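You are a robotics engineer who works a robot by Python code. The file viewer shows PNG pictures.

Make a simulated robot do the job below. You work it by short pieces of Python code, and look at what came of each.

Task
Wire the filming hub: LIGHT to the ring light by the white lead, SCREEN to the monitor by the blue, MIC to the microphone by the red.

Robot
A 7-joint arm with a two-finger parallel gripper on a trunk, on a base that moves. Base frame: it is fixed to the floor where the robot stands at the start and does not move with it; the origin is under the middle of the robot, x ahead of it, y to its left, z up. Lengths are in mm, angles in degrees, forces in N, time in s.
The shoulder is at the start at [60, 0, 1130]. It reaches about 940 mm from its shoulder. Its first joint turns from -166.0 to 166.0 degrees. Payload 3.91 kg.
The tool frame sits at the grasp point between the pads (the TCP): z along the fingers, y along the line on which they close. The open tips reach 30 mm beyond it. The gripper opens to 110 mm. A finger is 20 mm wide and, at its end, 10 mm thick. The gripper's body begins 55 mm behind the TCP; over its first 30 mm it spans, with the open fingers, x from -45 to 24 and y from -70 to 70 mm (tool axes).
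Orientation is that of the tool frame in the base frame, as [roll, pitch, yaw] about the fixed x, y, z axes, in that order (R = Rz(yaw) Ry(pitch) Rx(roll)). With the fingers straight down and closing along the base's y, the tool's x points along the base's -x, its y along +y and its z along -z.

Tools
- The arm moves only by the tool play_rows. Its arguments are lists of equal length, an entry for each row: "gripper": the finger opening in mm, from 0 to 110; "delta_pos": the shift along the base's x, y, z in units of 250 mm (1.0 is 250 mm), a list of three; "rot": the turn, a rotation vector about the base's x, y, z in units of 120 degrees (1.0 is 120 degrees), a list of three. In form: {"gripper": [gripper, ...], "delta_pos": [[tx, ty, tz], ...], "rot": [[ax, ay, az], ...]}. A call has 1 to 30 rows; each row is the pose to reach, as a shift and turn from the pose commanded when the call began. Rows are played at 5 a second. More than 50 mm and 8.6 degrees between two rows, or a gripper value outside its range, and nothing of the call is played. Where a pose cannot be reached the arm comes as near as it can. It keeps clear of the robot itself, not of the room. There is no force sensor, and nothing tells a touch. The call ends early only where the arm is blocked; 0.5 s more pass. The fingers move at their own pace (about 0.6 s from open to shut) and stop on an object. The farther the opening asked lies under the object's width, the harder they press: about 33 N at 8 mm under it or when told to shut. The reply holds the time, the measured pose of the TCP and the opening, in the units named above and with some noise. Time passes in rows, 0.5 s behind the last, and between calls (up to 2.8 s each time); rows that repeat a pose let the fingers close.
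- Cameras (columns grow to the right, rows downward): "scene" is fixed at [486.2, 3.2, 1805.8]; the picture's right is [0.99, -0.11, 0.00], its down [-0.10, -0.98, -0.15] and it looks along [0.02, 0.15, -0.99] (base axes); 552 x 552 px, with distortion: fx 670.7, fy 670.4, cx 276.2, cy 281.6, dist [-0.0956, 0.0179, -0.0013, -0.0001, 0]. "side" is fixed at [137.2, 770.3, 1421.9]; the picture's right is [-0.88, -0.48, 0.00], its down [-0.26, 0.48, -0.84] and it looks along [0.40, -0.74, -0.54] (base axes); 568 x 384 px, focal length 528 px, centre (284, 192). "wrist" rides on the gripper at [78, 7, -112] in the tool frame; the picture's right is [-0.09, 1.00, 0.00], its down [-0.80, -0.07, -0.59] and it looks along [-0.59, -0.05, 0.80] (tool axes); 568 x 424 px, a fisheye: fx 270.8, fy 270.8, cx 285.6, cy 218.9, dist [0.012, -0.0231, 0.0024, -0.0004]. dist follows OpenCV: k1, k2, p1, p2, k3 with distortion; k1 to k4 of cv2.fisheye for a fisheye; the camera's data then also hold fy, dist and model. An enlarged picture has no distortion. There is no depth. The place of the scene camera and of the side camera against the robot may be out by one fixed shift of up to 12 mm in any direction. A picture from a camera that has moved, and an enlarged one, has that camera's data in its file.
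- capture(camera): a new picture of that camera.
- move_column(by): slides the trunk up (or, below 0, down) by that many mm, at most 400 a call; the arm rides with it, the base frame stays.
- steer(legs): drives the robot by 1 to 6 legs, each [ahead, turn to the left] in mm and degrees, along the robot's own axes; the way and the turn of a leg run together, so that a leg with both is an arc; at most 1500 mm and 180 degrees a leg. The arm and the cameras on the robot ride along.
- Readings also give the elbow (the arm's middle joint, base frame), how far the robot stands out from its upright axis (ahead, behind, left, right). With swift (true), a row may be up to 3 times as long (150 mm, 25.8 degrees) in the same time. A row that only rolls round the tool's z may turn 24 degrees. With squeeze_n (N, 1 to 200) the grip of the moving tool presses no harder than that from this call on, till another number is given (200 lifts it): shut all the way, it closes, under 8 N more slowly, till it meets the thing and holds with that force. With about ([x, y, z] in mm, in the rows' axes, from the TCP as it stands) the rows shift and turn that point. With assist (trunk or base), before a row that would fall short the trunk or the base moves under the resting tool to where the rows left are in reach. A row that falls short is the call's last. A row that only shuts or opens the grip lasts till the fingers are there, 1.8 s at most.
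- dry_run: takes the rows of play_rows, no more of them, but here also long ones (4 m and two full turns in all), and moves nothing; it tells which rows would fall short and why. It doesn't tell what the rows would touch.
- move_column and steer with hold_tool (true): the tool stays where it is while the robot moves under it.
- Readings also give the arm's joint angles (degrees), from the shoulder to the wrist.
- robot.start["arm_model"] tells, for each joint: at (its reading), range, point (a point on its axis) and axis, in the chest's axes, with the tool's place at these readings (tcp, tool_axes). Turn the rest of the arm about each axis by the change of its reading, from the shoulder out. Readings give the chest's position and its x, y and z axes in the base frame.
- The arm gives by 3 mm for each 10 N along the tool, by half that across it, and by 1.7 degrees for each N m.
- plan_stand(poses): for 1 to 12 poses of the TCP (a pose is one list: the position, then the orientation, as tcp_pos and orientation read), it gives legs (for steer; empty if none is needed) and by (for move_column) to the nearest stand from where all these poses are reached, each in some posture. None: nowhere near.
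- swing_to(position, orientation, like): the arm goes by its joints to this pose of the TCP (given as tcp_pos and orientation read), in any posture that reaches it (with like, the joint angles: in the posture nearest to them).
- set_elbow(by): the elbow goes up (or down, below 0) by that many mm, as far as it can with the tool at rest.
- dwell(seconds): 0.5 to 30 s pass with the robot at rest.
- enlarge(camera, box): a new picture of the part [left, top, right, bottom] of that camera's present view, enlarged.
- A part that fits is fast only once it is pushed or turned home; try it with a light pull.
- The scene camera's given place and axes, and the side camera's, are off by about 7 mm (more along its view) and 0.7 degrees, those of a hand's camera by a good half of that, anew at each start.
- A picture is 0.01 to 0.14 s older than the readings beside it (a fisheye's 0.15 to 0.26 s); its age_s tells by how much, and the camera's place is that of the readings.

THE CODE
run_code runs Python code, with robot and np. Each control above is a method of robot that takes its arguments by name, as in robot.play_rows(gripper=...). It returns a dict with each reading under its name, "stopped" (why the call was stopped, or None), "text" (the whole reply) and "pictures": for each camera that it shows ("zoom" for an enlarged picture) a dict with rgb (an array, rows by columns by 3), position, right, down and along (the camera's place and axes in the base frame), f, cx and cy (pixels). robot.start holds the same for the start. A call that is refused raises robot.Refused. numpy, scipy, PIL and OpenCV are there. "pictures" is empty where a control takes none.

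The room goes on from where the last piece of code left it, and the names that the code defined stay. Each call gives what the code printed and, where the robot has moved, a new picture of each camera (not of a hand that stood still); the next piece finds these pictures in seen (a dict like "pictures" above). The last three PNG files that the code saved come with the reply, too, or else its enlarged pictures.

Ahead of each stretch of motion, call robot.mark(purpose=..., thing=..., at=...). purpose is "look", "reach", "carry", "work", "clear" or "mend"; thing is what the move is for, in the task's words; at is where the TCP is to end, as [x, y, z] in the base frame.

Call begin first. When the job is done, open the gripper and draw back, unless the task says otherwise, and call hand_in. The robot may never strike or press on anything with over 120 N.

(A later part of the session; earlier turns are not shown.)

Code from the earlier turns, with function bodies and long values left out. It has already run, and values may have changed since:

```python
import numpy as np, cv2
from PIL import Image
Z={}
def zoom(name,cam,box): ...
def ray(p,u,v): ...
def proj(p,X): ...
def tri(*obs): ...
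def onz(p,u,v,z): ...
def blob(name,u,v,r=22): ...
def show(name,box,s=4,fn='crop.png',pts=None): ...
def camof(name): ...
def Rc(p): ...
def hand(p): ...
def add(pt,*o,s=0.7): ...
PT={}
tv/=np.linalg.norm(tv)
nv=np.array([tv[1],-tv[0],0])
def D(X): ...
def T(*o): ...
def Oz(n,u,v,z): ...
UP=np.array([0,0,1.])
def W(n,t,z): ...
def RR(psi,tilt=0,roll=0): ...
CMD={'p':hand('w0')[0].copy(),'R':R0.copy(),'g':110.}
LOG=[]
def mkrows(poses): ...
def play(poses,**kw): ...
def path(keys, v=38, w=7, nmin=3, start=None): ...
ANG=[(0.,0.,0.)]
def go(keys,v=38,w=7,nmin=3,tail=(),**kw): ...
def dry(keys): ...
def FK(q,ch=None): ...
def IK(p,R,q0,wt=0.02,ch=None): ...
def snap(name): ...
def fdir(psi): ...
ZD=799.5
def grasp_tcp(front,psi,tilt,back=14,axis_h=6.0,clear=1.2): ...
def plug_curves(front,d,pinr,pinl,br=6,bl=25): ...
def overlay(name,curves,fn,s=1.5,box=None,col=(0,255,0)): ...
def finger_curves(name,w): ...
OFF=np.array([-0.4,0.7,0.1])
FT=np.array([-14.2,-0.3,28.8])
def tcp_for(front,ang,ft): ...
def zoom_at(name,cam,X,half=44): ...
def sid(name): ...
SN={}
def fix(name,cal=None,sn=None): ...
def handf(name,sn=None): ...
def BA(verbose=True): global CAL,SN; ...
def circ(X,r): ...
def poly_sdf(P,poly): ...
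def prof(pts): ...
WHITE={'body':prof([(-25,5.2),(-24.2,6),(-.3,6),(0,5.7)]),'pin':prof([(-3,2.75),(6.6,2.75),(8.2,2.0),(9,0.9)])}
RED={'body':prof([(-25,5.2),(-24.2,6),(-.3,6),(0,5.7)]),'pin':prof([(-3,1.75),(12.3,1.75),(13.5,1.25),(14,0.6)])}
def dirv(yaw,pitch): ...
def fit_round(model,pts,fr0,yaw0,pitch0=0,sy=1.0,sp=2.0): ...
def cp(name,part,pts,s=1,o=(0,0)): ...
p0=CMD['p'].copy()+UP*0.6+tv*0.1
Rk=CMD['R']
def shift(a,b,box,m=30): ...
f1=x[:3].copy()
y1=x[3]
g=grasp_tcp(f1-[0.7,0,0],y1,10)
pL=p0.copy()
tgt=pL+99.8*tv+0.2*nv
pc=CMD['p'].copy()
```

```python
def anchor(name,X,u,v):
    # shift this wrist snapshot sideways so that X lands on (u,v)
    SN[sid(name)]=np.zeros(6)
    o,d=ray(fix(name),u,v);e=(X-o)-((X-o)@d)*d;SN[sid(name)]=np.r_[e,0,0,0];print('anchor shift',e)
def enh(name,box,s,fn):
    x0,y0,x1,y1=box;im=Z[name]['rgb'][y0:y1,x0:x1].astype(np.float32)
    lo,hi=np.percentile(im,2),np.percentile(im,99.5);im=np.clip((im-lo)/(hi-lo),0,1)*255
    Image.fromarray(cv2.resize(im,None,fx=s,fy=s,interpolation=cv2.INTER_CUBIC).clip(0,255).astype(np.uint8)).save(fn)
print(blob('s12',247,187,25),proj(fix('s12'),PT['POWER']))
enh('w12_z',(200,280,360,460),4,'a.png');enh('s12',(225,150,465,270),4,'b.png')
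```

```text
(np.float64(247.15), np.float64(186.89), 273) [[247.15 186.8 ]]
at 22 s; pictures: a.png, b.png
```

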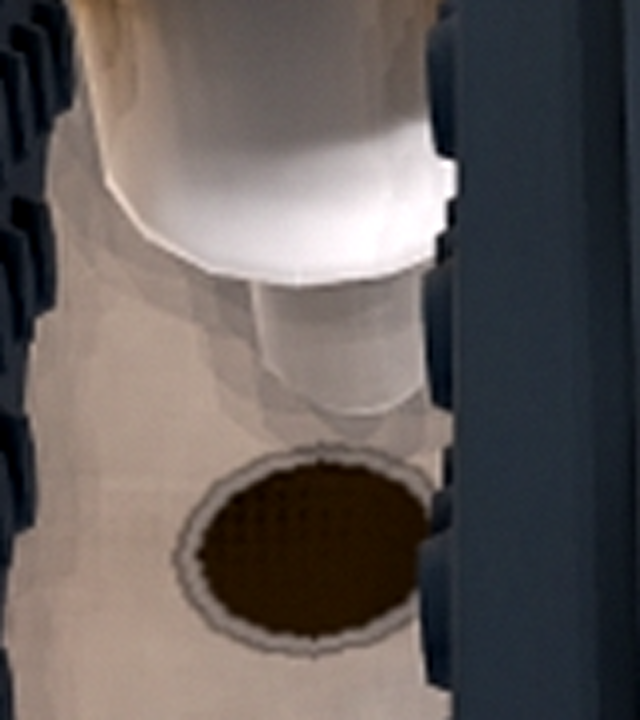

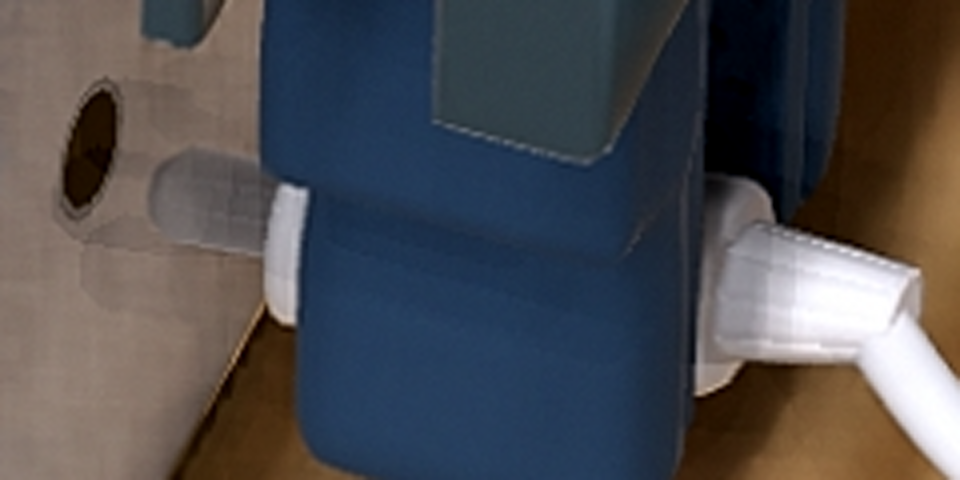

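```python
_,_,u,v=cp('w12_z','',[(320,550)],4,(200,280))[0];anchor('w12_z',PT['POWER'],u,v)
pts=cp('w12_z','body',[(105,182),(145,238),(220,274),(300,284),(380,277),(430,259),(82,80)],4,(200,280))+cp('w12_z','pin',[(252,295),(260,350),(300,398),(355,416),(410,398)],4,(200,280))\
 +cp('w12_z','body',[(191,118),(313,108)])+cp('s12','pin',[(200,147),(250,157),(200,246),(250,254),(148,200)],4,(225,150))+cp('s12','body',[(264,270),(285,324),(730,174),(702,395)],4,(225,150))
h,R=handf('w12');x=fit_round(WHITE,pts,h+R@FT,18);d=dirv(*x[3:]);tip=x[:3]+10*d
print('front',D(x[:3]),'yaw,pitch',x[3:],'sock-tip',D(PT['POWER']-tip),'sock-front',D(PT['POWER']-x[:3]))
cu=plug_curves(x[:3],d,2.75,10)+[circ(PT['POWER'],3.0)]
overlay('w12_z',cu,'a.png',2,(100,40,420,480));overlay('s12',cu,'b.png',4,(225,150,465,270))
```

```text
anchor shift [-0.13 -0.13 -0.17]
resid mm [-0.08 -0.03 -0.05 -0.06  0.03  0.01 -0.03 -0.2  -0.16 -0.34 -0.36 -0.28
  0.29  0.08  0.42  0.12 -0.43 -0.43  0.42  0.99  0.41  0.05 -0.07] sd [0.3  0.11 0.3  0.57 0.95]
front [667.21 228.79 829.76] yaw,pitch [18.13  0.91] sock-tip [ 4.85 -1.71  1.03] sock-front [14.85 -1.69  1.19]
at 22 s; pictures: a.png, b.png
```

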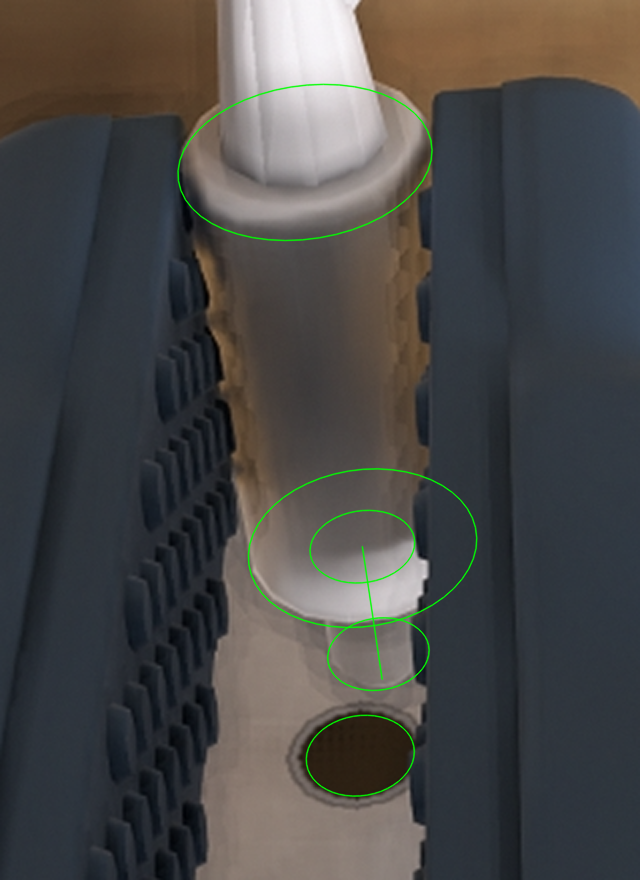

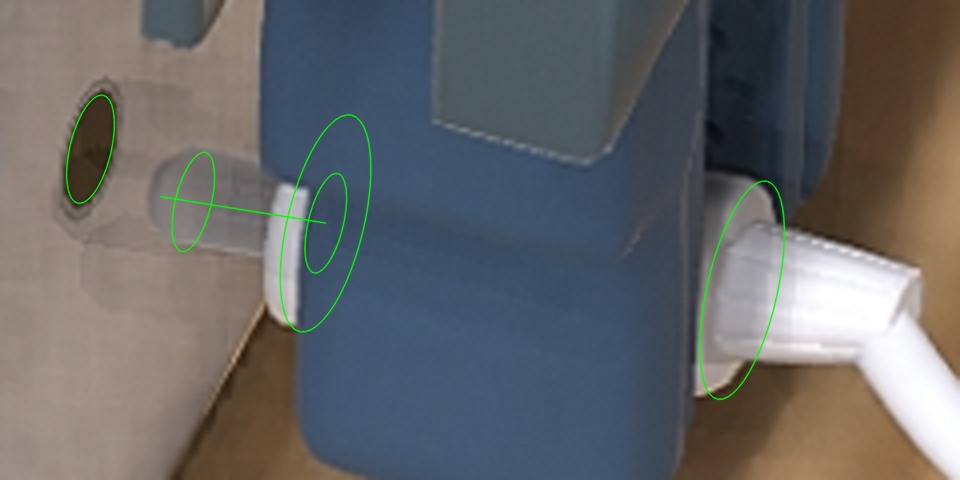

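```python
WHITE={'body':prof([(-25,5.1),(-24.2,5.9),(-.8,5.9),(0,5.1)]),'pin':prof([(-3,2.7),(7.4,2.7),(9.2,1.9),(10,.8)])}
RED['body']=WHITE['body']
p0=CMD['p']-1.6*tv+0.8*UP;Rk=CMD['R']
robot.mark(purpose='work',thing='white plug into the ring light',at=(p0+14*nv).round(0).tolist())
r=play([(p0+s*nv,Rk,0) for s in (0.7,3,6,9,12,15,17.5,19.5)])
snap('w13');zoom('w13_z','wrist',[235,160,325,250]);zoom_at('s13','side',PT['POWER']-10*nv,46)
print('plug',shift('s12','s13',(402,195,455,245),70),'box',shift('s12','s13',(80,220,160,300)))
```

```text
clock: 23.9
tcp_pos: [559.1, 418.4, 856.9]
orientation: [180.0, 9.4, -161.9]
gripper_width: 10.8
joint angles: [-60.3, 65.8, -33.9, 74.8, 40.8, 42.3, -1.2]
elbow: [256.0, 302.4, 1256.0]
joints allow a turn about the tool's z of: [180.0, -230.0]
trunk travel left (down, up): [-575.0, 35.0]
robot x, y, heading: [-0.4, 0.8, 0.1]
stands out: [597.0, 255.0, 478.0, 258.0]
chest position: [0.3, -0.6, 1128.5]
chest axes: [[1.0, 0.0003, 0.0007], [-0.0003, 1.0, 0.0], [-0.0007, 0.0, 1.0]]
cmd [562.78 420.67 858.64] read-cmd [-3.68 -2.27 -1.74] []
hand [559.16 420.2  858.25] hand-cmd [-3.62 -0.48 -0.39] rot err [-0.34  0.87 -0.12] read-hand(tool) [ 0.81 -1.69  1.23]
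w13_z 6.16 times; it has an f, cx and cy of its own 1667.2 320.0 373.2 (568, 568, 3)
s13 6.17 times; it has an f, cx and cy of its own 3256.8 1210.1 -746.4 (384, 568, 3)
plug (np.float64(-56.05), np.float64(-17.07), 0.99) box (np.float64(0.01), np.float64(-0.14), 0.99)
at 24 s; pictures: scene, wrist, side, 096_zoom.png, 097_zoom.png
```

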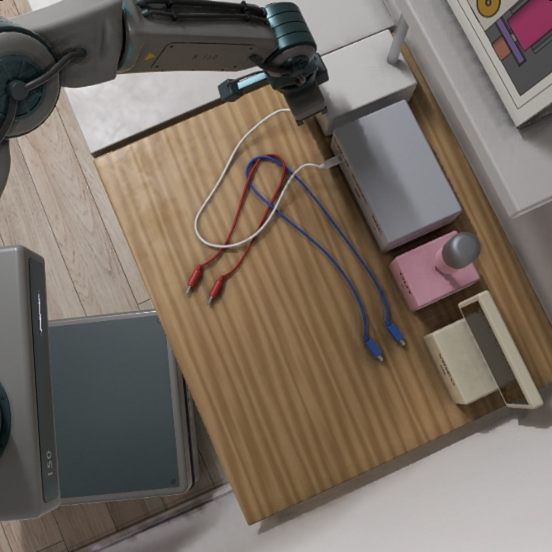

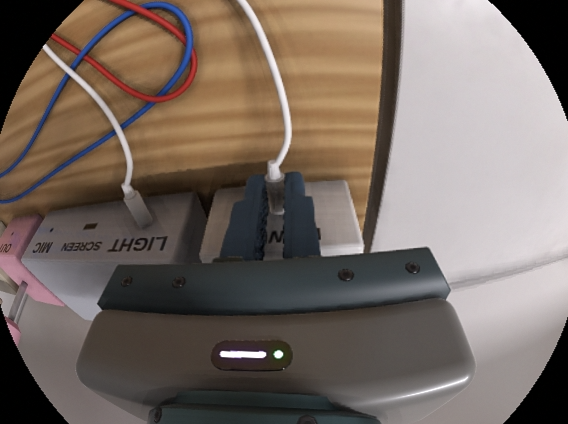

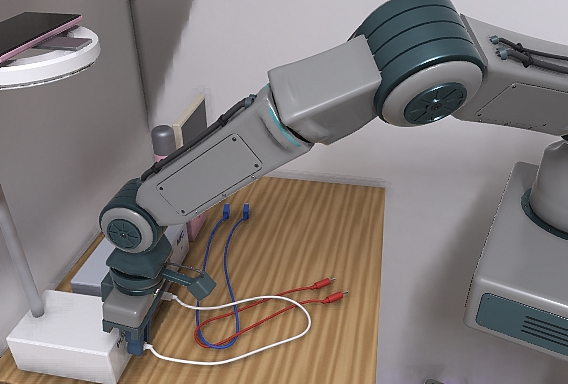

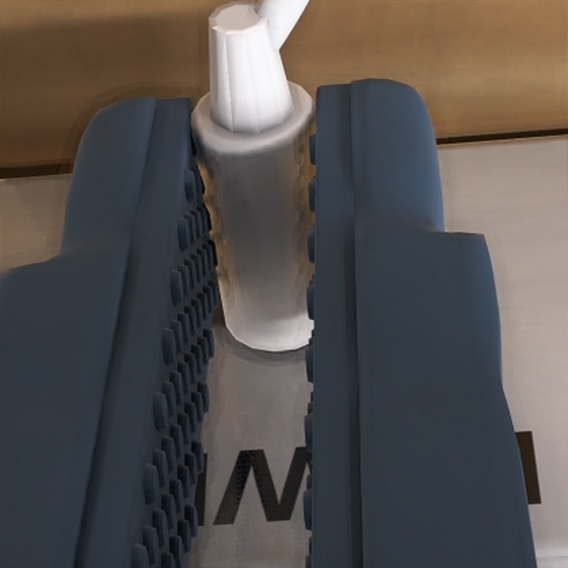

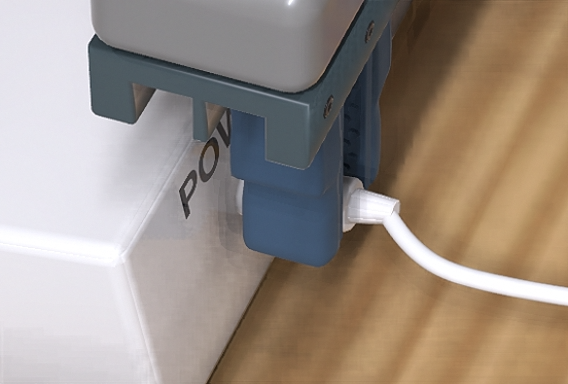

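```python
r=play([(p0+s*nv,Rk,0) for s in (21,21,17,14.4,13.2)])
zoom_at('s14','side',PT['POWER']-10*nv,46)
print('plug',shift('s13','s14',(346,178,399,228)),'box',shift('s12','s14',(80,220,160,300)))
zoom('c14_b','scene',[340,292,432,384]);zoom('s14_b','side',[192,180,284,242])
```

```text
clock: 25.0
tcp_pos: [558.9, 418.2, 856.6]
orientation: [179.9, 9.9, -162.0]
gripper_width: 10.8
joint angles: [-60.6, 65.3, -33.7, 75.9, 40.9, 40.9, -1.7]
elbow: [254.7, 306.5, 1258.7]
joints allow a turn about the tool's z of: [190.0, -230.0]
trunk travel left (down, up): [-575.0, 35.0]
robot x, y, heading: [-0.1, 0.8, 0.1]
stands out: [596.0, 255.0, 478.0, 258.0]
chest position: [0.5, 1.5, 1129.7]
chest axes: [[1.0, -0.0004, -0.0003], [0.0004, 1.0, -0.0005], [0.0003, 0.0005, 1.0]]
cmd [556.79 418.73 858.64] read-cmd [ 2.11 -0.53 -2.04] []
s14 6.17 times; it has an f, cx and cy of its own 3256.8 1210.1 -746.4 (384, 568, 3)
plug (np.float64(-0.15), np.float64(1.02), 1.0) box (np.float64(0.01), np.float64(-0.15), 0.99)
c14_b 5.92 times; it has an f, cx and cy of its own 3971.1 -378.1 -60.8 (552, 552, 3)
s14_b 6.17 times; it has an f, cx and cy of its own 3256.8 568.0 74.7 (384, 568, 3)
at 25 s; pictures: scene, wrist, side, 100_zoom.png, 101_zoom.png, 102_zoom.png
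```

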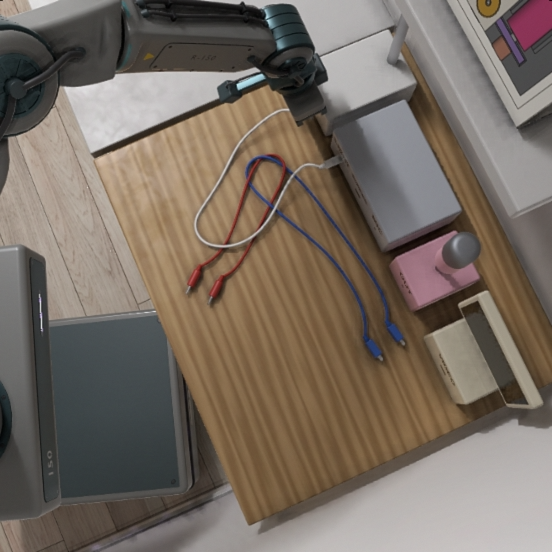

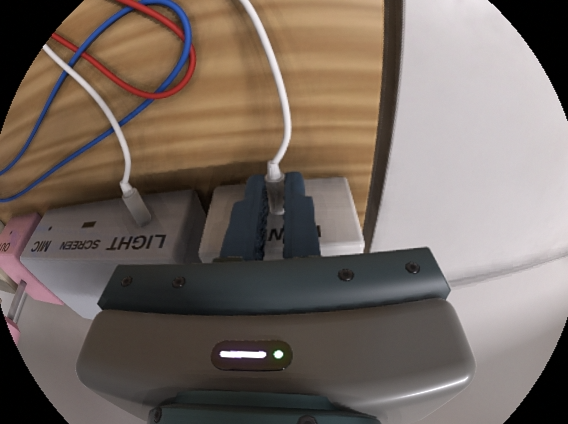

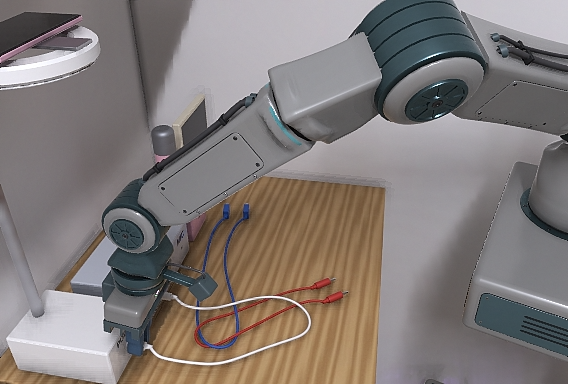

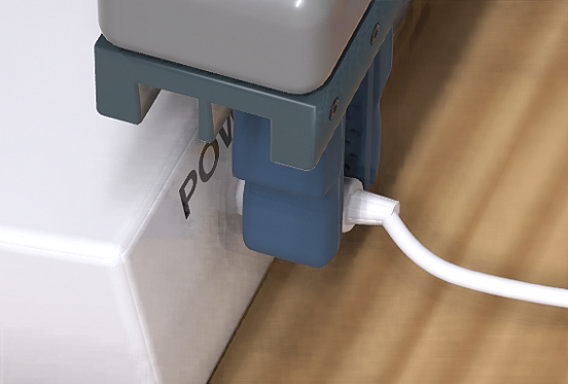

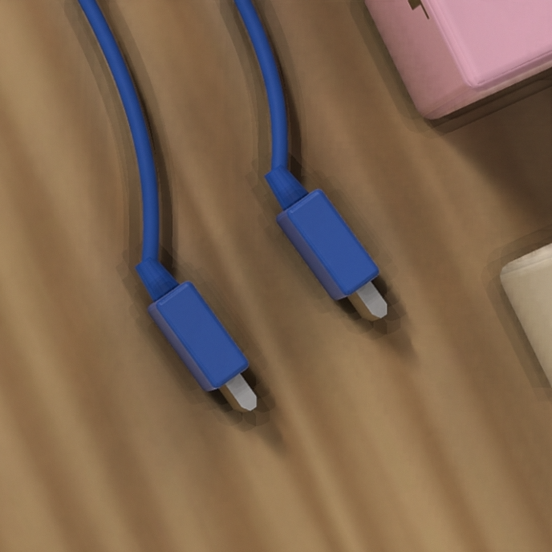

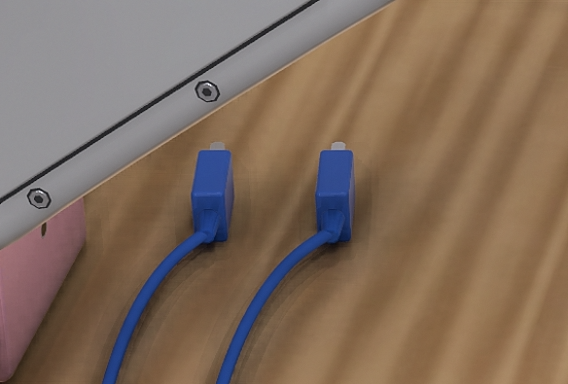

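```python
BL={}
for k,cs in {'b1':[((155,303),(349,193)),((191,282),(317,193)),((248,368),(321,151)),((213,388),(352,151))],'b2':[((285,210),(226,193)),((321,189),(193,193)),((379,275),(199,151)),((344,296),(231,151))]}.items():
    c=[T(('c14_b',*a),('s14_b',*b)) for a,b in cs];C=np.array([q[0] for q in c]);print(k,[q[1] for q in c]);print(C)
    C=np.array([Oz('c14_b',*a,C[:,2].mean()) for a,b in cs])
    d=(C[2]+C[3]-C[0]-C[1])/2;BL[k]=(C.mean(0),np.degrees(np.arctan2(d[1],d[0])))
    print('centre',C.mean(0),D(C.mean(0)),'len',np.linalg.norm(d),'yaw',BL[k][1],'w',np.linalg.norm(C[1]-C[0]),np.linalg.norm(C[2]-C[3]))
print('blade',np.linalg.norm(Oz('c14_b',252,409,813)-Oz('c14_b',232,378,813)),np.linalg.norm(Oz('c14_b',226,385,813)-Oz('c14_b',241,376,813)))
def onface(n,u,v,nn=681.3):
    o,d=ray(fix(n),u,v);return D(o+d*(nn-o@nv)/(d@nv))
for q in [(229,265),(393,256),(381,304),(213,314)]: print(onface('w4_scr',*q))
enh('w4_scr',(190,230,420,340),4,'a.png')
# body half width from the side view at w1
h,R=handf('w1');print(proj(fix('s1_hand'),h+np.array([[-24,y,-80] for y in(-50,-55,-60,50,55,60)])@R.T))
```

```text
b1 [[0.2, 0.2], [0.25, 0.25], [0.37, 0.37], [0.3, 0.3]]
[[611.11  51.5  818.42]
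 [620.69  55.63 817.79]
 [632.45  33.36 816.97]
 [623.03  29.42 817.67]]
centre [621.77  42.45 817.71] [ 604.43 -151.87  817.71] len 25.110431687259418 yaw -63.44688537031073 w 10.394447065604307 10.019925524561376
b2 [[0.48, 0.48], [0.41, 0.41], [0.25, 0.25], [0.11, 0.11]]
[[645.93  70.48 818.55]
 [655.71  74.71 817.89]
 [667.73  52.33 816.89]
 [658.16  48.08 817.47]]
centre [657.    61.47 817.7 ] [ 643.81 -144.68  817.7 ] len 25.441259322081578 yaw -63.446375817266365 w 10.463486805804145 10.215021827043328
blade 8.992664501585926 4.369310810083347
[681.3   60.1  827.74]
[681.3   75.26 827.94]
[681.3   75.25 833.59]
[681.3   60.06 833.51]
[[192.06 279.39]
 [184.39 278.33]
 [176.75 277.27]
 [349.8  301.34]
 [357.92 302.47]
 [366.06 303.6 ]]
at 25 s; pictures: a.png
```

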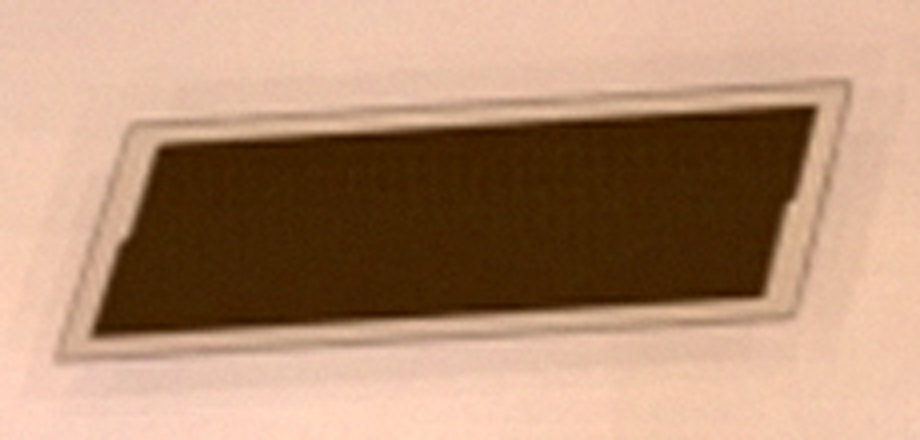

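```python
def ldir(psi): return np.cross(UP,fdir(psi))
pc=CMD['p'].copy()
c1,yb=BL['b1'];c1=c1+np.array([-.7,-.5,0])
st=np.array([c1[0],c1[1],ZD+30+14.5])-7.75*ldir(yb)-OFF
keys=[(pc-6*nv+UP*26,(18,10,0),30),(W(595,170,908),(4,9,0),34),(st+UP*48+30*tv,(yb+6,1,0),34),(st,(yb,0,0),34)]
ps,_=path(keys,v=34);print(len(ps),robot.dry_run(**mkrows(ps))['text'])
robot.mark(purpose='clear',thing='white plug in the ring light',at=(pc-14*nv+UP*45).round(0).tolist())
r=play([(pc,Rk,28)])
robot.mark(purpose='reach',thing='blue lead, first plug',at=st.round(0).tolist())
r=go(keys,v=34)
snap('w15');zoom('w15_z','wrist',[225,140,325,240]);zoom('s15_b','side',[200,180,292,242]);zoom('s15_p','side',[88,312,180,374])
```

```text
18 every row is in reach
clock: 25.6
tcp_pos: [558.4, 418.3, 858.8]
orientation: [179.9, 9.9, -162.0]
gripper_width: 27.5
joint angles: [-60.6, 65.0, -33.6, 76.4, 40.9, 40.7, -1.9]
elbow: [253.3, 302.9, 1258.5]
joints allow a turn about the tool's z of: [190.0, -230.0]
trunk travel left (down, up): [-575.0, 35.0]
robot x, y, heading: [-0.3, 0.8, 0.1]
stands out: [595.0, 255.0, 476.0, 258.0]
chest position: [0.1, 1.4, 1129.8]
chest axes: [[1.0, -0.0004, -0.0001], [0.0004, 1.0, -0.0004], [0.0001, 0.0004, 1.0]]
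cmd [556.79 418.73 858.64] read-cmd [ 1.61 -0.43  0.16] []
18 rows
clock: 29.7
tcp_pos: [614.4, 38.7, 843.6]
orientation: [179.9, 0.0, 116.6]
gripper_width: 34.2
joint angles: [-33.3, 65.2, -44.6, 92.1, 58.2, 48.6, 27.3]
elbow: [370.1, 174.0, 1263.2]
joints allow a turn about the tool's z of: [150.0, -280.0]
trunk travel left (down, up): [-575.0, 35.0]
robot x, y, heading: [-0.3, 0.8, 0.1]
stands out: [675.0, 255.0, 259.0, 258.0]
chest position: [-0.8, 0.9, 1129.0]
chest axes: [[1.0, 0.0, -0.0001], [0.0, 1.0, -0.0002], [0.0001, 0.0002, 1.0]]
cmd [614.54  37.79 843.9 ] read-cmd [-0.14  0.91 -0.3 ] []
hand [611.59  38.09 843.81] hand-cmd [-2.95  0.3  -0.09] rot err [ 0.08 -0.03  0.08] read-hand(tool) [-0.72  2.79  0.21]
w15_z 5.45 times; it has an f, cx and cy of its own 1477.1 345.4 450.1 (568, 568, 3)
s15_b 6.17 times; it has an f, cx and cy of its own 3256.8 518.6 74.7 (384, 568, 3)
s15_p 6.17 times; it has an f, cx and cy of its own 3256.8 1210.1 -740.3 (384, 568, 3)
at 30 s; pictures: scene, wrist, side, 108_zoom.png, 109_zoom.png, 110_zoom.png
```

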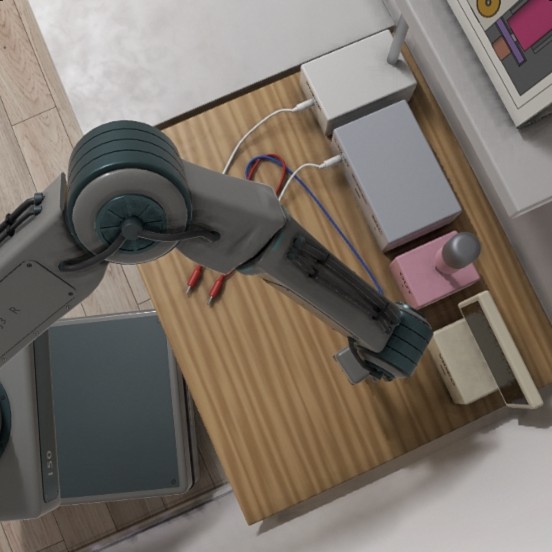

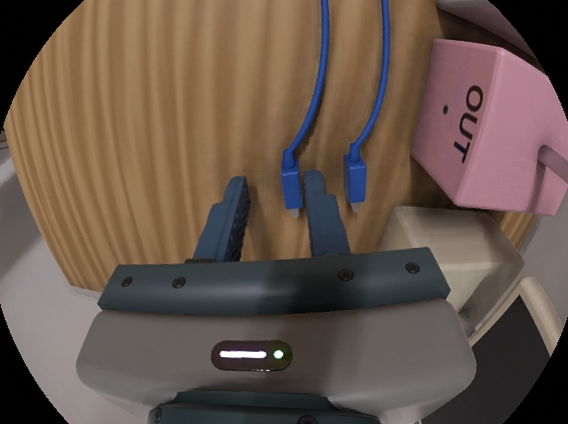

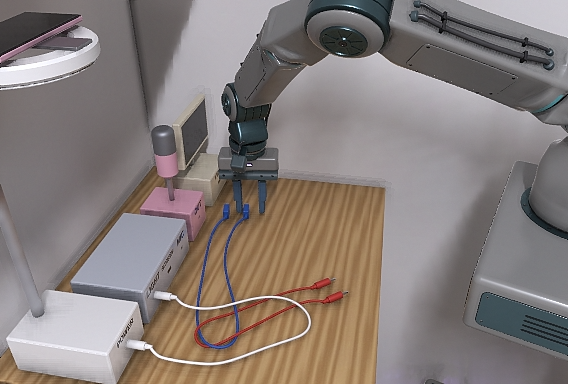

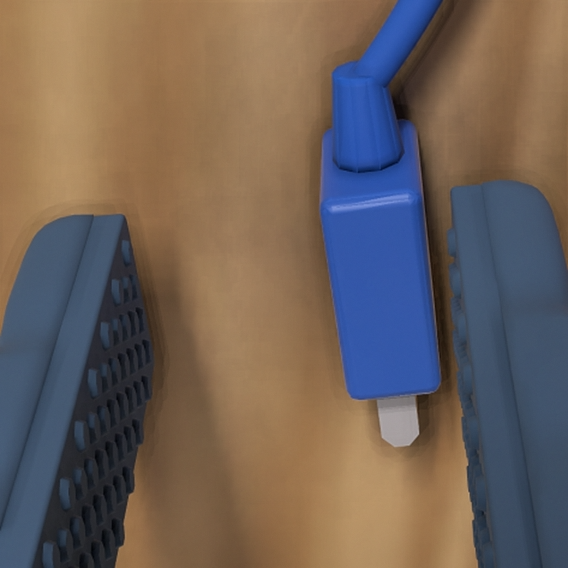

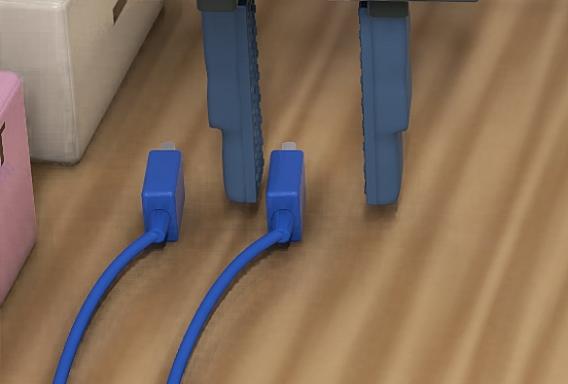

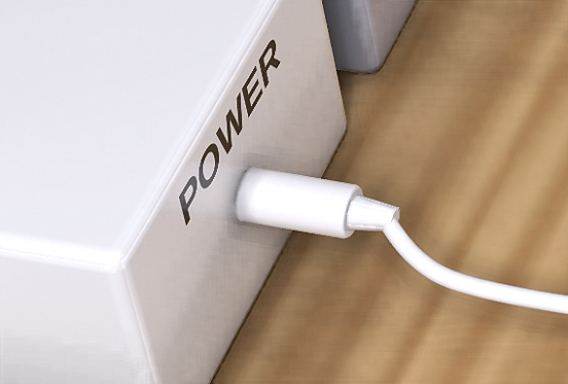

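```python
robot.mark(purpose='work',thing='blue plug, tip it flat',at=(st-17*ldir(yb)+5.5*UP).round(0).tolist())
Rk=CMD['R'];pc=CMD['p'].copy()
r=play([(pc-a*ldir(yb)+b*UP,Rk,34) for a,b in ((3,0),(7.3,3.0),(12.4,5.0),(17,5.5))])
snap('w16');zoom('w16_z','wrist',[235,130,335,230]);zoom('s16_b','side',[200,180,292,242])
```

```text
clock: 30.8
tcp_pos: [598.5, 30.8, 849.3]
orientation: [179.9, 0.1, 116.7]
gripper_width: 34.2
joint angles: [-33.5, 63.1, -44.4, 96.0, 58.5, 47.1, 25.0]
elbow: [367.0, 170.6, 1279.8]
joints allow a turn about the tool's z of: [150.0, -280.0]
trunk travel left (down, up): [-575.0, 35.0]
robot x, y, heading: [-0.3, 0.8, 0.1]
stands out: [660.0, 255.0, 259.0, 258.0]
chest position: [-0.9, 0.9, 1129.0]
chest axes: [[1.0, 0.0, 0.0], [0.0, 1.0, -0.0002], [0.0, 0.0002, 1.0]]
cmd [599.33  30.19 849.4 ] read-cmd [-0.83  0.61 -0.1 ] []
hand [597.72  30.35 849.06] hand-cmd [-1.6   0.16 -0.34] rot err [0.03 0.01 0.02] read-hand(tool) [ 0.06  0.89 -0.24]
w16_z 5.42 times; it has an f, cx and cy of its own 1467.8 287.4 506.3 (568, 568, 3)
s16_b 6.17 times; it has an f, cx and cy of its own 3256.8 518.6 74.7 (384, 568, 3)
at 31 s; pictures: scene, wrist, side, 114_zoom.png, 115_zoom.png
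```

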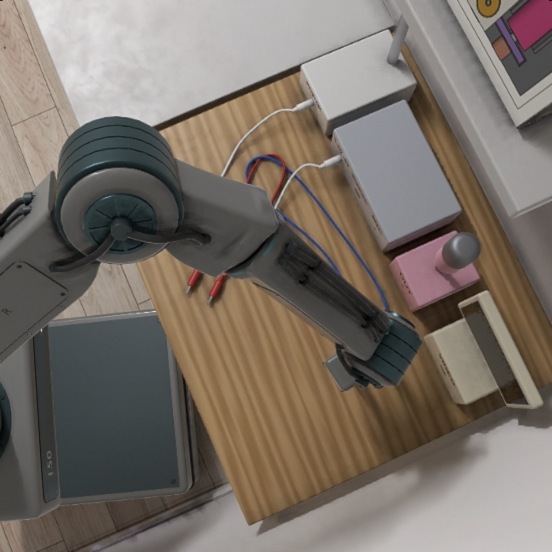

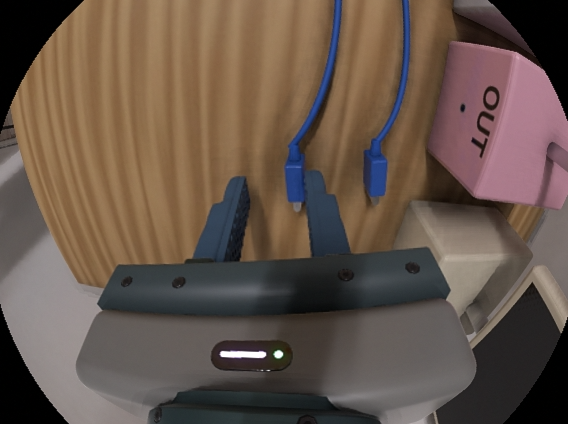

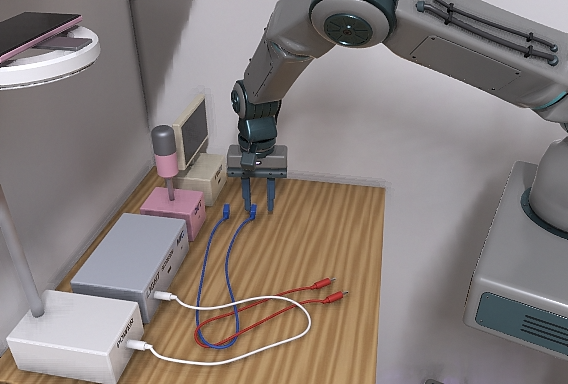

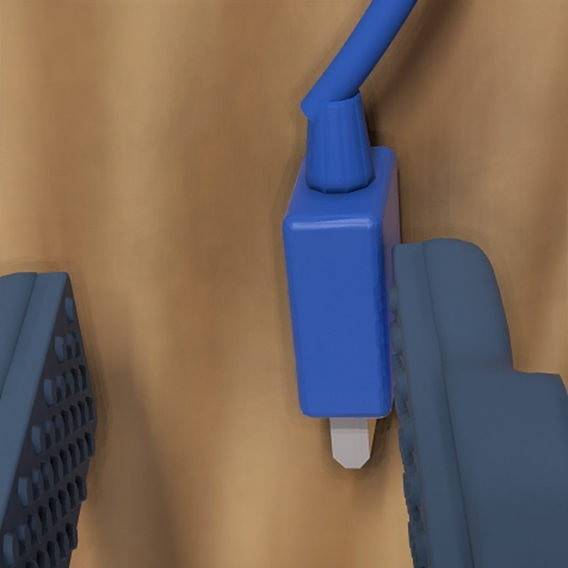

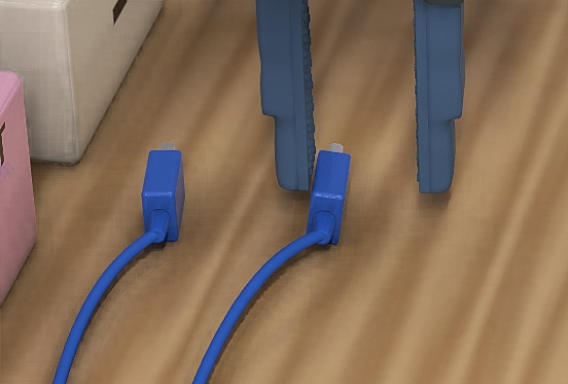

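```python
lb=ldir(yb);fb=fdir(yb)
cen=CMD['p']+OFF+13.5*lb;cen[2]=ZD      # upright plug centre on the desk
def rollpose(cen,yaw,rho,vt=12.0,lift=0,du=0,dv=0,dx=0):
    # hand pose when the plug, held with the tips at height vt, is rolled by rho about its bottom edge
    l=ldir(yaw);r_=np.radians(rho);u=-l*np.cos(r_)-UP*np.sin(r_);v=-l*np.sin(r_)+UP*np.cos(r_)
    piv=cen-5.25*l+UP*lift-l*dx
    return piv+(-5.25+du)*u+(vt+30+dv)*v-OFF,RR(yaw,0,rho)
def lows(p,R,g):
    pts=np.array([[0,-(g/2+10),30],[0,-(g/2+17),7],[0,-60,-55],[0,-60,-105],[0,-50,-205]]);return ((p+OFF+pts@R.T)[:,2]-ZD).round(1)
p_,R_=rollpose(cen,yb,52,12,3);print('z axis',R_[:,2],'l',lb,lows(p_,R_,10))
RHO=[4,11,19,27,35,43,49,52]
seq=[rollpose(cen,yb,0)+(20,)]+[rollpose(cen,yb,a,12,min(3,1+a/12))+(0,) for a in RHO]
print(robot.dry_run(**mkrows(seq))['text'])
q=np.array(LOG[-1]['joint angles'])
for p_,R_,_ in seq: q,e=IK(p_,R_,q);print(q.round(0),round(e,2),FK(q)[2][3].round(0))
```

```text
z axis [ 0.7   0.35 -0.62] l [ 0.89  0.45 -0.  ] [  2.7  11.3  19.6  50.4 119.8]
every row is in reach
[-33.  65. -44.  93.  58.  48.  27.] 0.0 [ 372.  173. 1265.]
[-32.  62. -42.  96.  62.  44.  22.] 0.0 [ 370.  165. 1280.]
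[-29.  59. -37. 103.  72.  36.   9.] 0.01 [ 368.  146. 1302.]
[-27.  56. -34. 109.  91.  33. -11.] 0.01 [ 367.  131. 1315.]
[-28.  57. -36. 114. 112.  39. -30.] 0.01 [ 368.  135. 1310.]
[-28.  59. -38. 118. 126.  48. -43.] 0.01 [ 373.  140. 1297.]
[-27.  62. -37. 121. 137.  58. -52.] 0.0 [ 382.  138. 1281.]
[-26.  64. -36. 123. 143.  66. -57.] 0.0 [ 391.  133. 1266.]
[-25.  66. -35. 123. 145.  70. -59.] 0.0 [ 395.  130. 1258.]
at 31 s; pictures: scene, wrist, side
```

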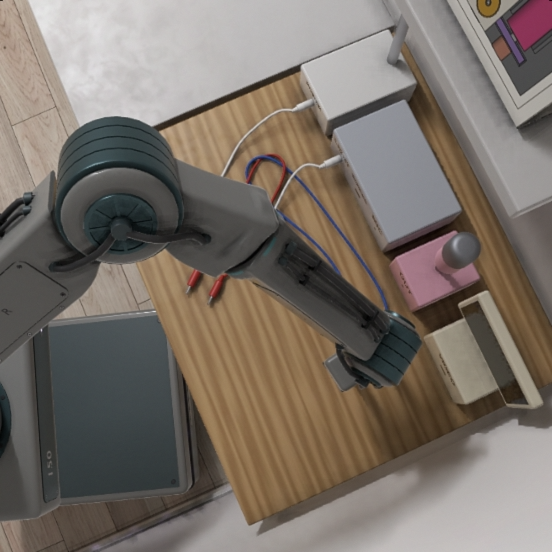

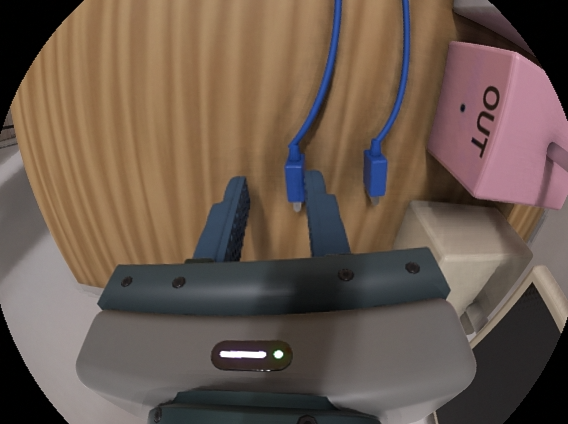

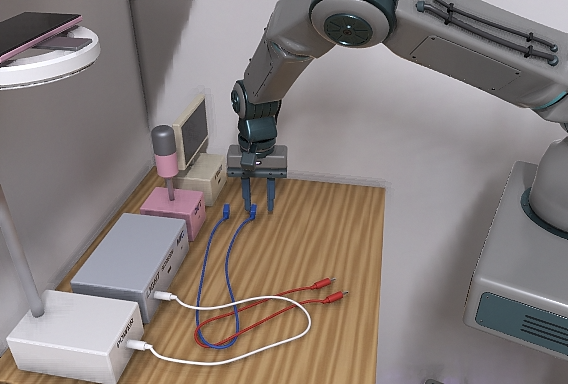

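```python
pg,Rg=rollpose(cen,yb,0)
robot.mark(purpose='reach',thing='blue plug, pinch its top',at=pg.round(0).tolist())
pc=CMD['p'].copy()
r=play([(pc+7*lb-2*UP,Rg,32),(pg+2*UP,Rg,26),(pg,Rg,20),(pg,Rg,0)])
if 7<r['gripper_width']<12:
    robot.mark(purpose='work',thing='blue plug, lay it flat',at=seq[-1][0].round(0).tolist())
    r=play(seq[1:]);ANG[0]=(yb,0,52)
snap('w17');zoom('w17_z','wrist',[225,140,325,240]);zoom('s17_b','side',[215,172,307,234])
```

```text
clock: 32.2
tcp_pos: [611.1, 37.3, 841.4]
orientation: [-179.9, 0.0, 116.5]
gripper_width: 9.8
joint angles: [-33.1, 65.0, -44.1, 92.6, 58.1, 48.0, 27.1]
elbow: [368.4, 174.5, 1266.6]
joints allow a turn about the tool's z of: [150.0, -280.0]
trunk travel left (down, up): [-575.0, 35.0]
robot x, y, heading: [-0.3, 0.8, 0.1]
stands out: [673.0, 255.0, 259.0, 258.0]
chest position: [-0.8, 0.8, 1129.0]
chest axes: [[1.0, 0.0, -0.0001], [0.0, 1.0, -0.0001], [0.0001, 0.0001, 1.0]]
cmd [611.4   36.23 841.4 ] read-cmd [-0.3   1.07  0.  ] []
clock: 34.2
tcp_pos: [579.7, 20.8, 831.6]
orientation: [127.9, 0.2, 116.6]
gripper_width: 9.8
joint angles: [-17.3, 61.5, -27.1, 123.2, 144.5, 65.3, -67.2]
elbow: [397.0, 87.6, 1281.2]
joints allow a turn about the tool's z of: [310.0, -160.0]
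trunk travel left (down, up): [-575.0, 35.0]
robot x, y, heading: [-0.3, 0.8, 0.1]
stands out: [613.0, 255.0, 259.0, 258.0]
chest position: [0.9, 0.4, 1127.9]
chest axes: [[1.0, 0.0, -0.0002], [0.0, 1.0, -0.0001], [0.0002, 0.0001, 1.0]]
cmd [579.99  20.53 832.39] read-cmd [-0.29  0.27 -0.79] []
hand [577.19  20.71 830.9 ] hand-cmd [-2.8   0.18 -1.49] rot err [-0.13 -0.06  0.07] read-hand(tool) [-1.04  1.95  1.37]
w17_z 5.45 times; it has an f, cx and cy of its own 1477.1 345.4 450.1 (568, 568, 3)
s17_b 6.17 times; it has an f, cx and cy of its own 3256.8 426.0 124.1 (384, 568, 3)
at 34 s; pictures: scene, wrist, side, 122_zoom.png, 123_zoom.png
```

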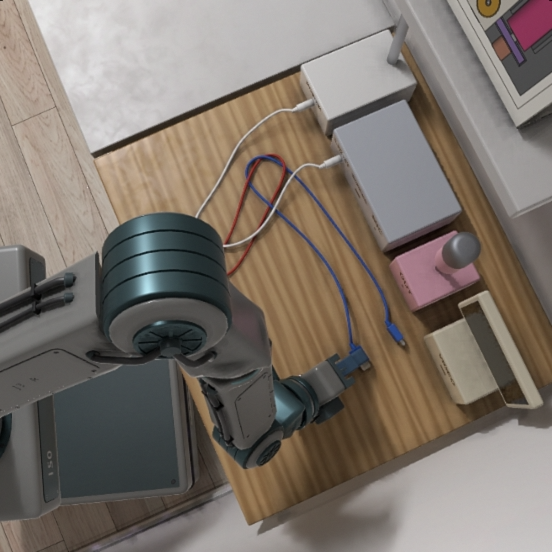

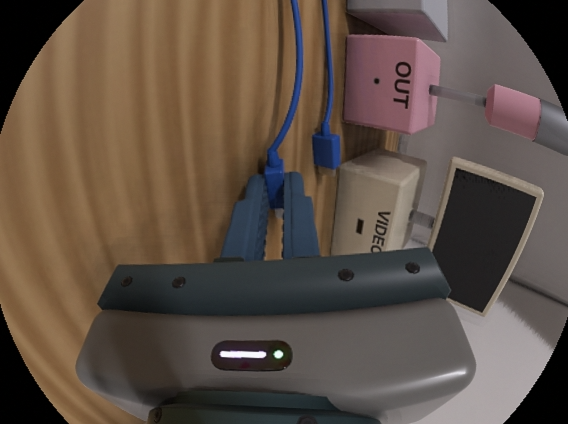

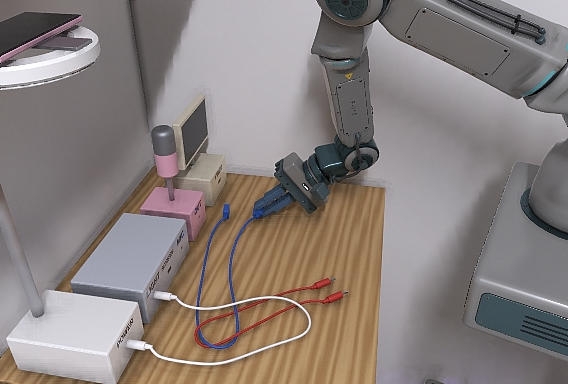

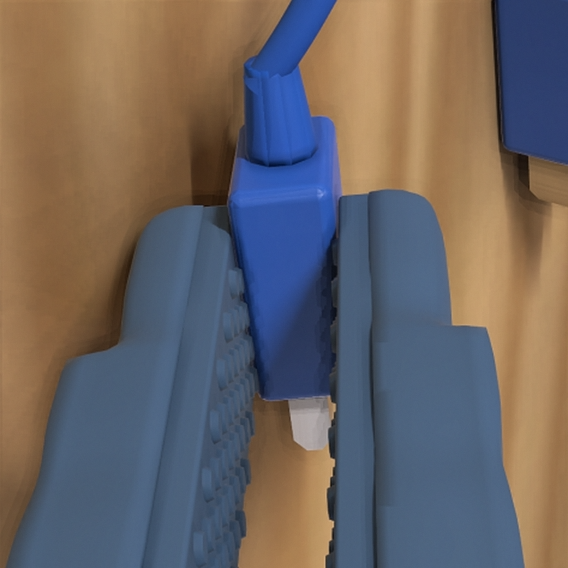

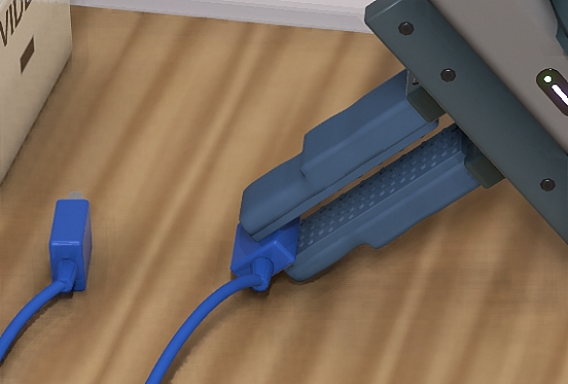

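```python
r=play([rollpose(cen,yb,52,12,3,du=-1.5)+(14,),rollpose(cen,yb,52,12,3,du=-2,dv=5)+(14,),rollpose(cen,yb,52,12,3,du=-2.5,dv=13)+(14,)])
snap('w18');zoom('w18_z','wrist',[225,120,325,220]);zoom('s18_b','side',[215,172,307,234]);zoom('c18_b','scene',[315,310,407,402])
```

```text
clock: 35.1
tcp_pos: [572.1, 16.2, 842.3]
orientation: [128.1, 0.3, 116.6]
gripper_width: 13.7
joint angles: [-17.2, 60.0, -27.8, 125.1, 143.6, 65.8, -67.4]
elbow: [399.3, 84.6, 1289.6]
joints allow a turn about the tool's z of: [310.0, -160.0]
trunk travel left (down, up): [-575.0, 35.0]
robot x, y, heading: [-0.3, 0.8, 0.1]
stands out: [606.0, 255.0, 259.0, 258.0]
chest position: [0.6, 0.4, 1127.9]
chest axes: [[1.0, 0.0, 0.0001], [0.0, 1.0, -0.0001], [-0.0001, 0.0001, 1.0]]
cmd [572.21  16.64 842.37] read-cmd [-0.11 -0.44 -0.07] []
hand [569.1   16.58 842.09] hand-cmd [-3.1  -0.06 -0.28] rot err [-0.16  0.07  0.02] read-hand(tool) [-1.68  1.72  1.85]
w18_z 5.34 times; it has an f, cx and cy of its own 1445.9 345.5 562.2 (568, 568, 3)
s18_b 6.17 times; it has an f, cx and cy of its own 3256.8 426.0 124.1 (384, 568, 3)
c18_b 5.94 times; it has an f, cx and cy of its own 3985.6 -230.9 -169.2 (552, 552, 3)
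at 35 s; pictures: scene, wrist, side, 127_zoom.png, 128_zoom.png, 129_zoom.png
```

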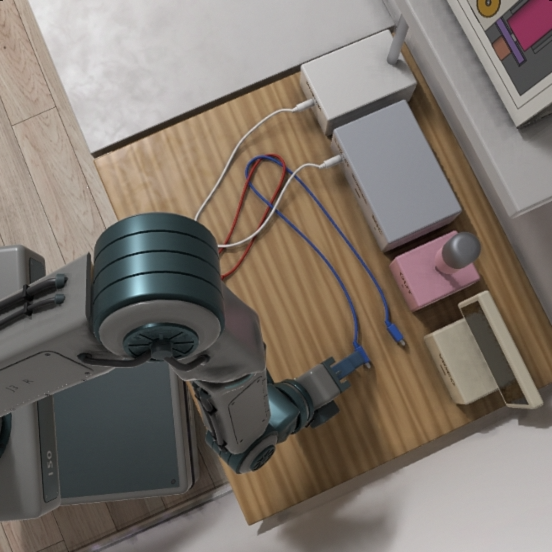

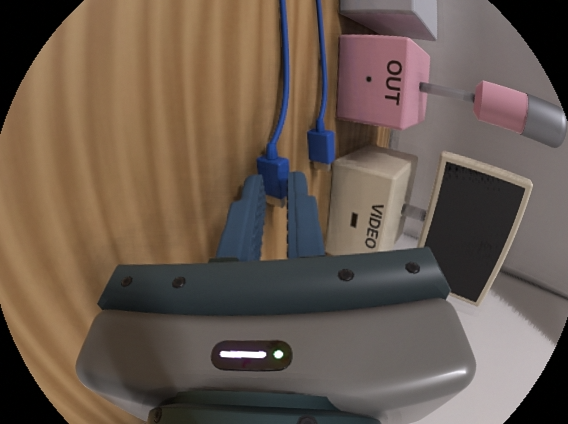

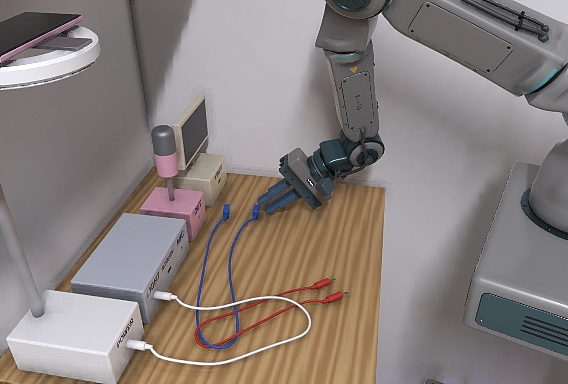

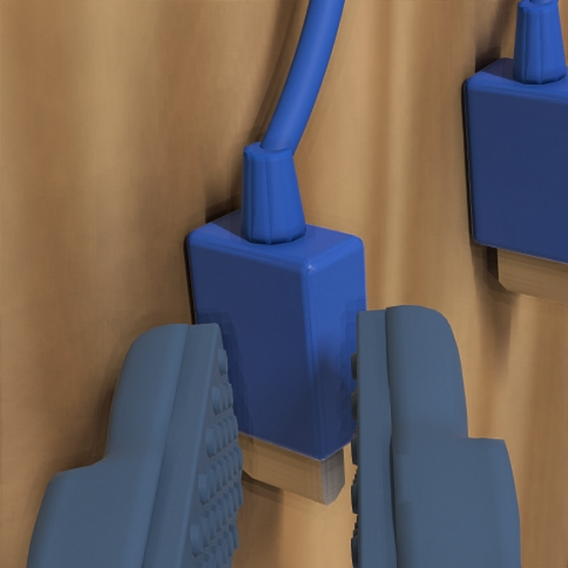

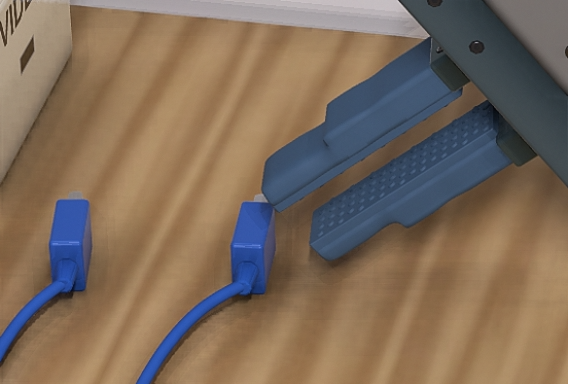

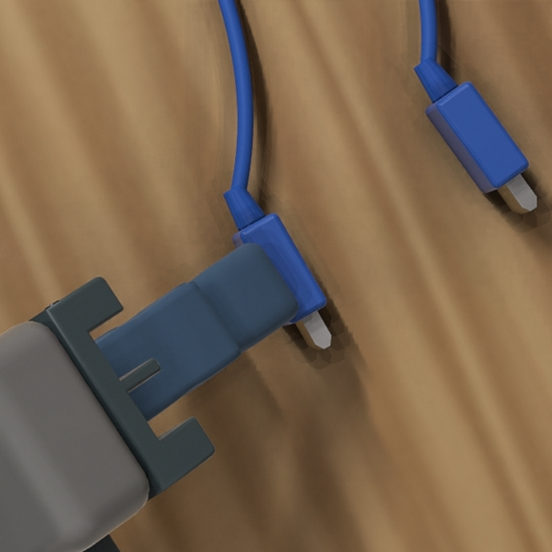

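```python
# finger corners in wrist + side pictures against the plug's corners (pose w15, tips commanded 14.5 above the desk)
enh('s15_b',(210,130,410,260),4,'a.png');enh('s17_b',(215,170,365,300),5,'b.png');enh('s16_b',(260,130,460,260),4,'c.png')
def toolray(name,u,v):
    p=fix(name);h,R=handf(name);o,d=ray(p,u,v);return R.T@(o-h),R.T@d
def toolplane(name,u,v,ax,val):
    o,d=toolray(name,u,v);return o+d*(val-o[ax])/d[ax]
print('finger corners z=30',[toolplane('w15_z',*q,2,30) for q in [(125,215),(451,188),(153,370)]])
for z in (24,25,26,27):
    C=np.array([toolplane('w15_z',*q,2,z) for q in [(320,206),(421,198),(441,391),(348,399)]]);print(z,C.mean(0),np.linalg.norm(C[0]-C[1]),np.linalg.norm((C[2]+C[3]-C[0]-C[1])/2))
```

```text
finger corners z=30 [array([  9.53, -17.74,  30.  ]), array([ 9.66, 17.54, 30.  ]), array([-10.58, -18.06,  30.  ])]
24 [-0.31  9.41 24.  ] 10.43821509379425 24.255074067431
25 [-0.91  9.38 25.  ] 10.514119177858515 24.43145088707459
26 [-1.5   9.36 26.  ] 10.590023261922775 24.607827706718187
27 [-2.1   9.33 27.  ] 10.665927345987038 24.784204526361783
at 35 s; pictures: a.png, b.png, c.png
```

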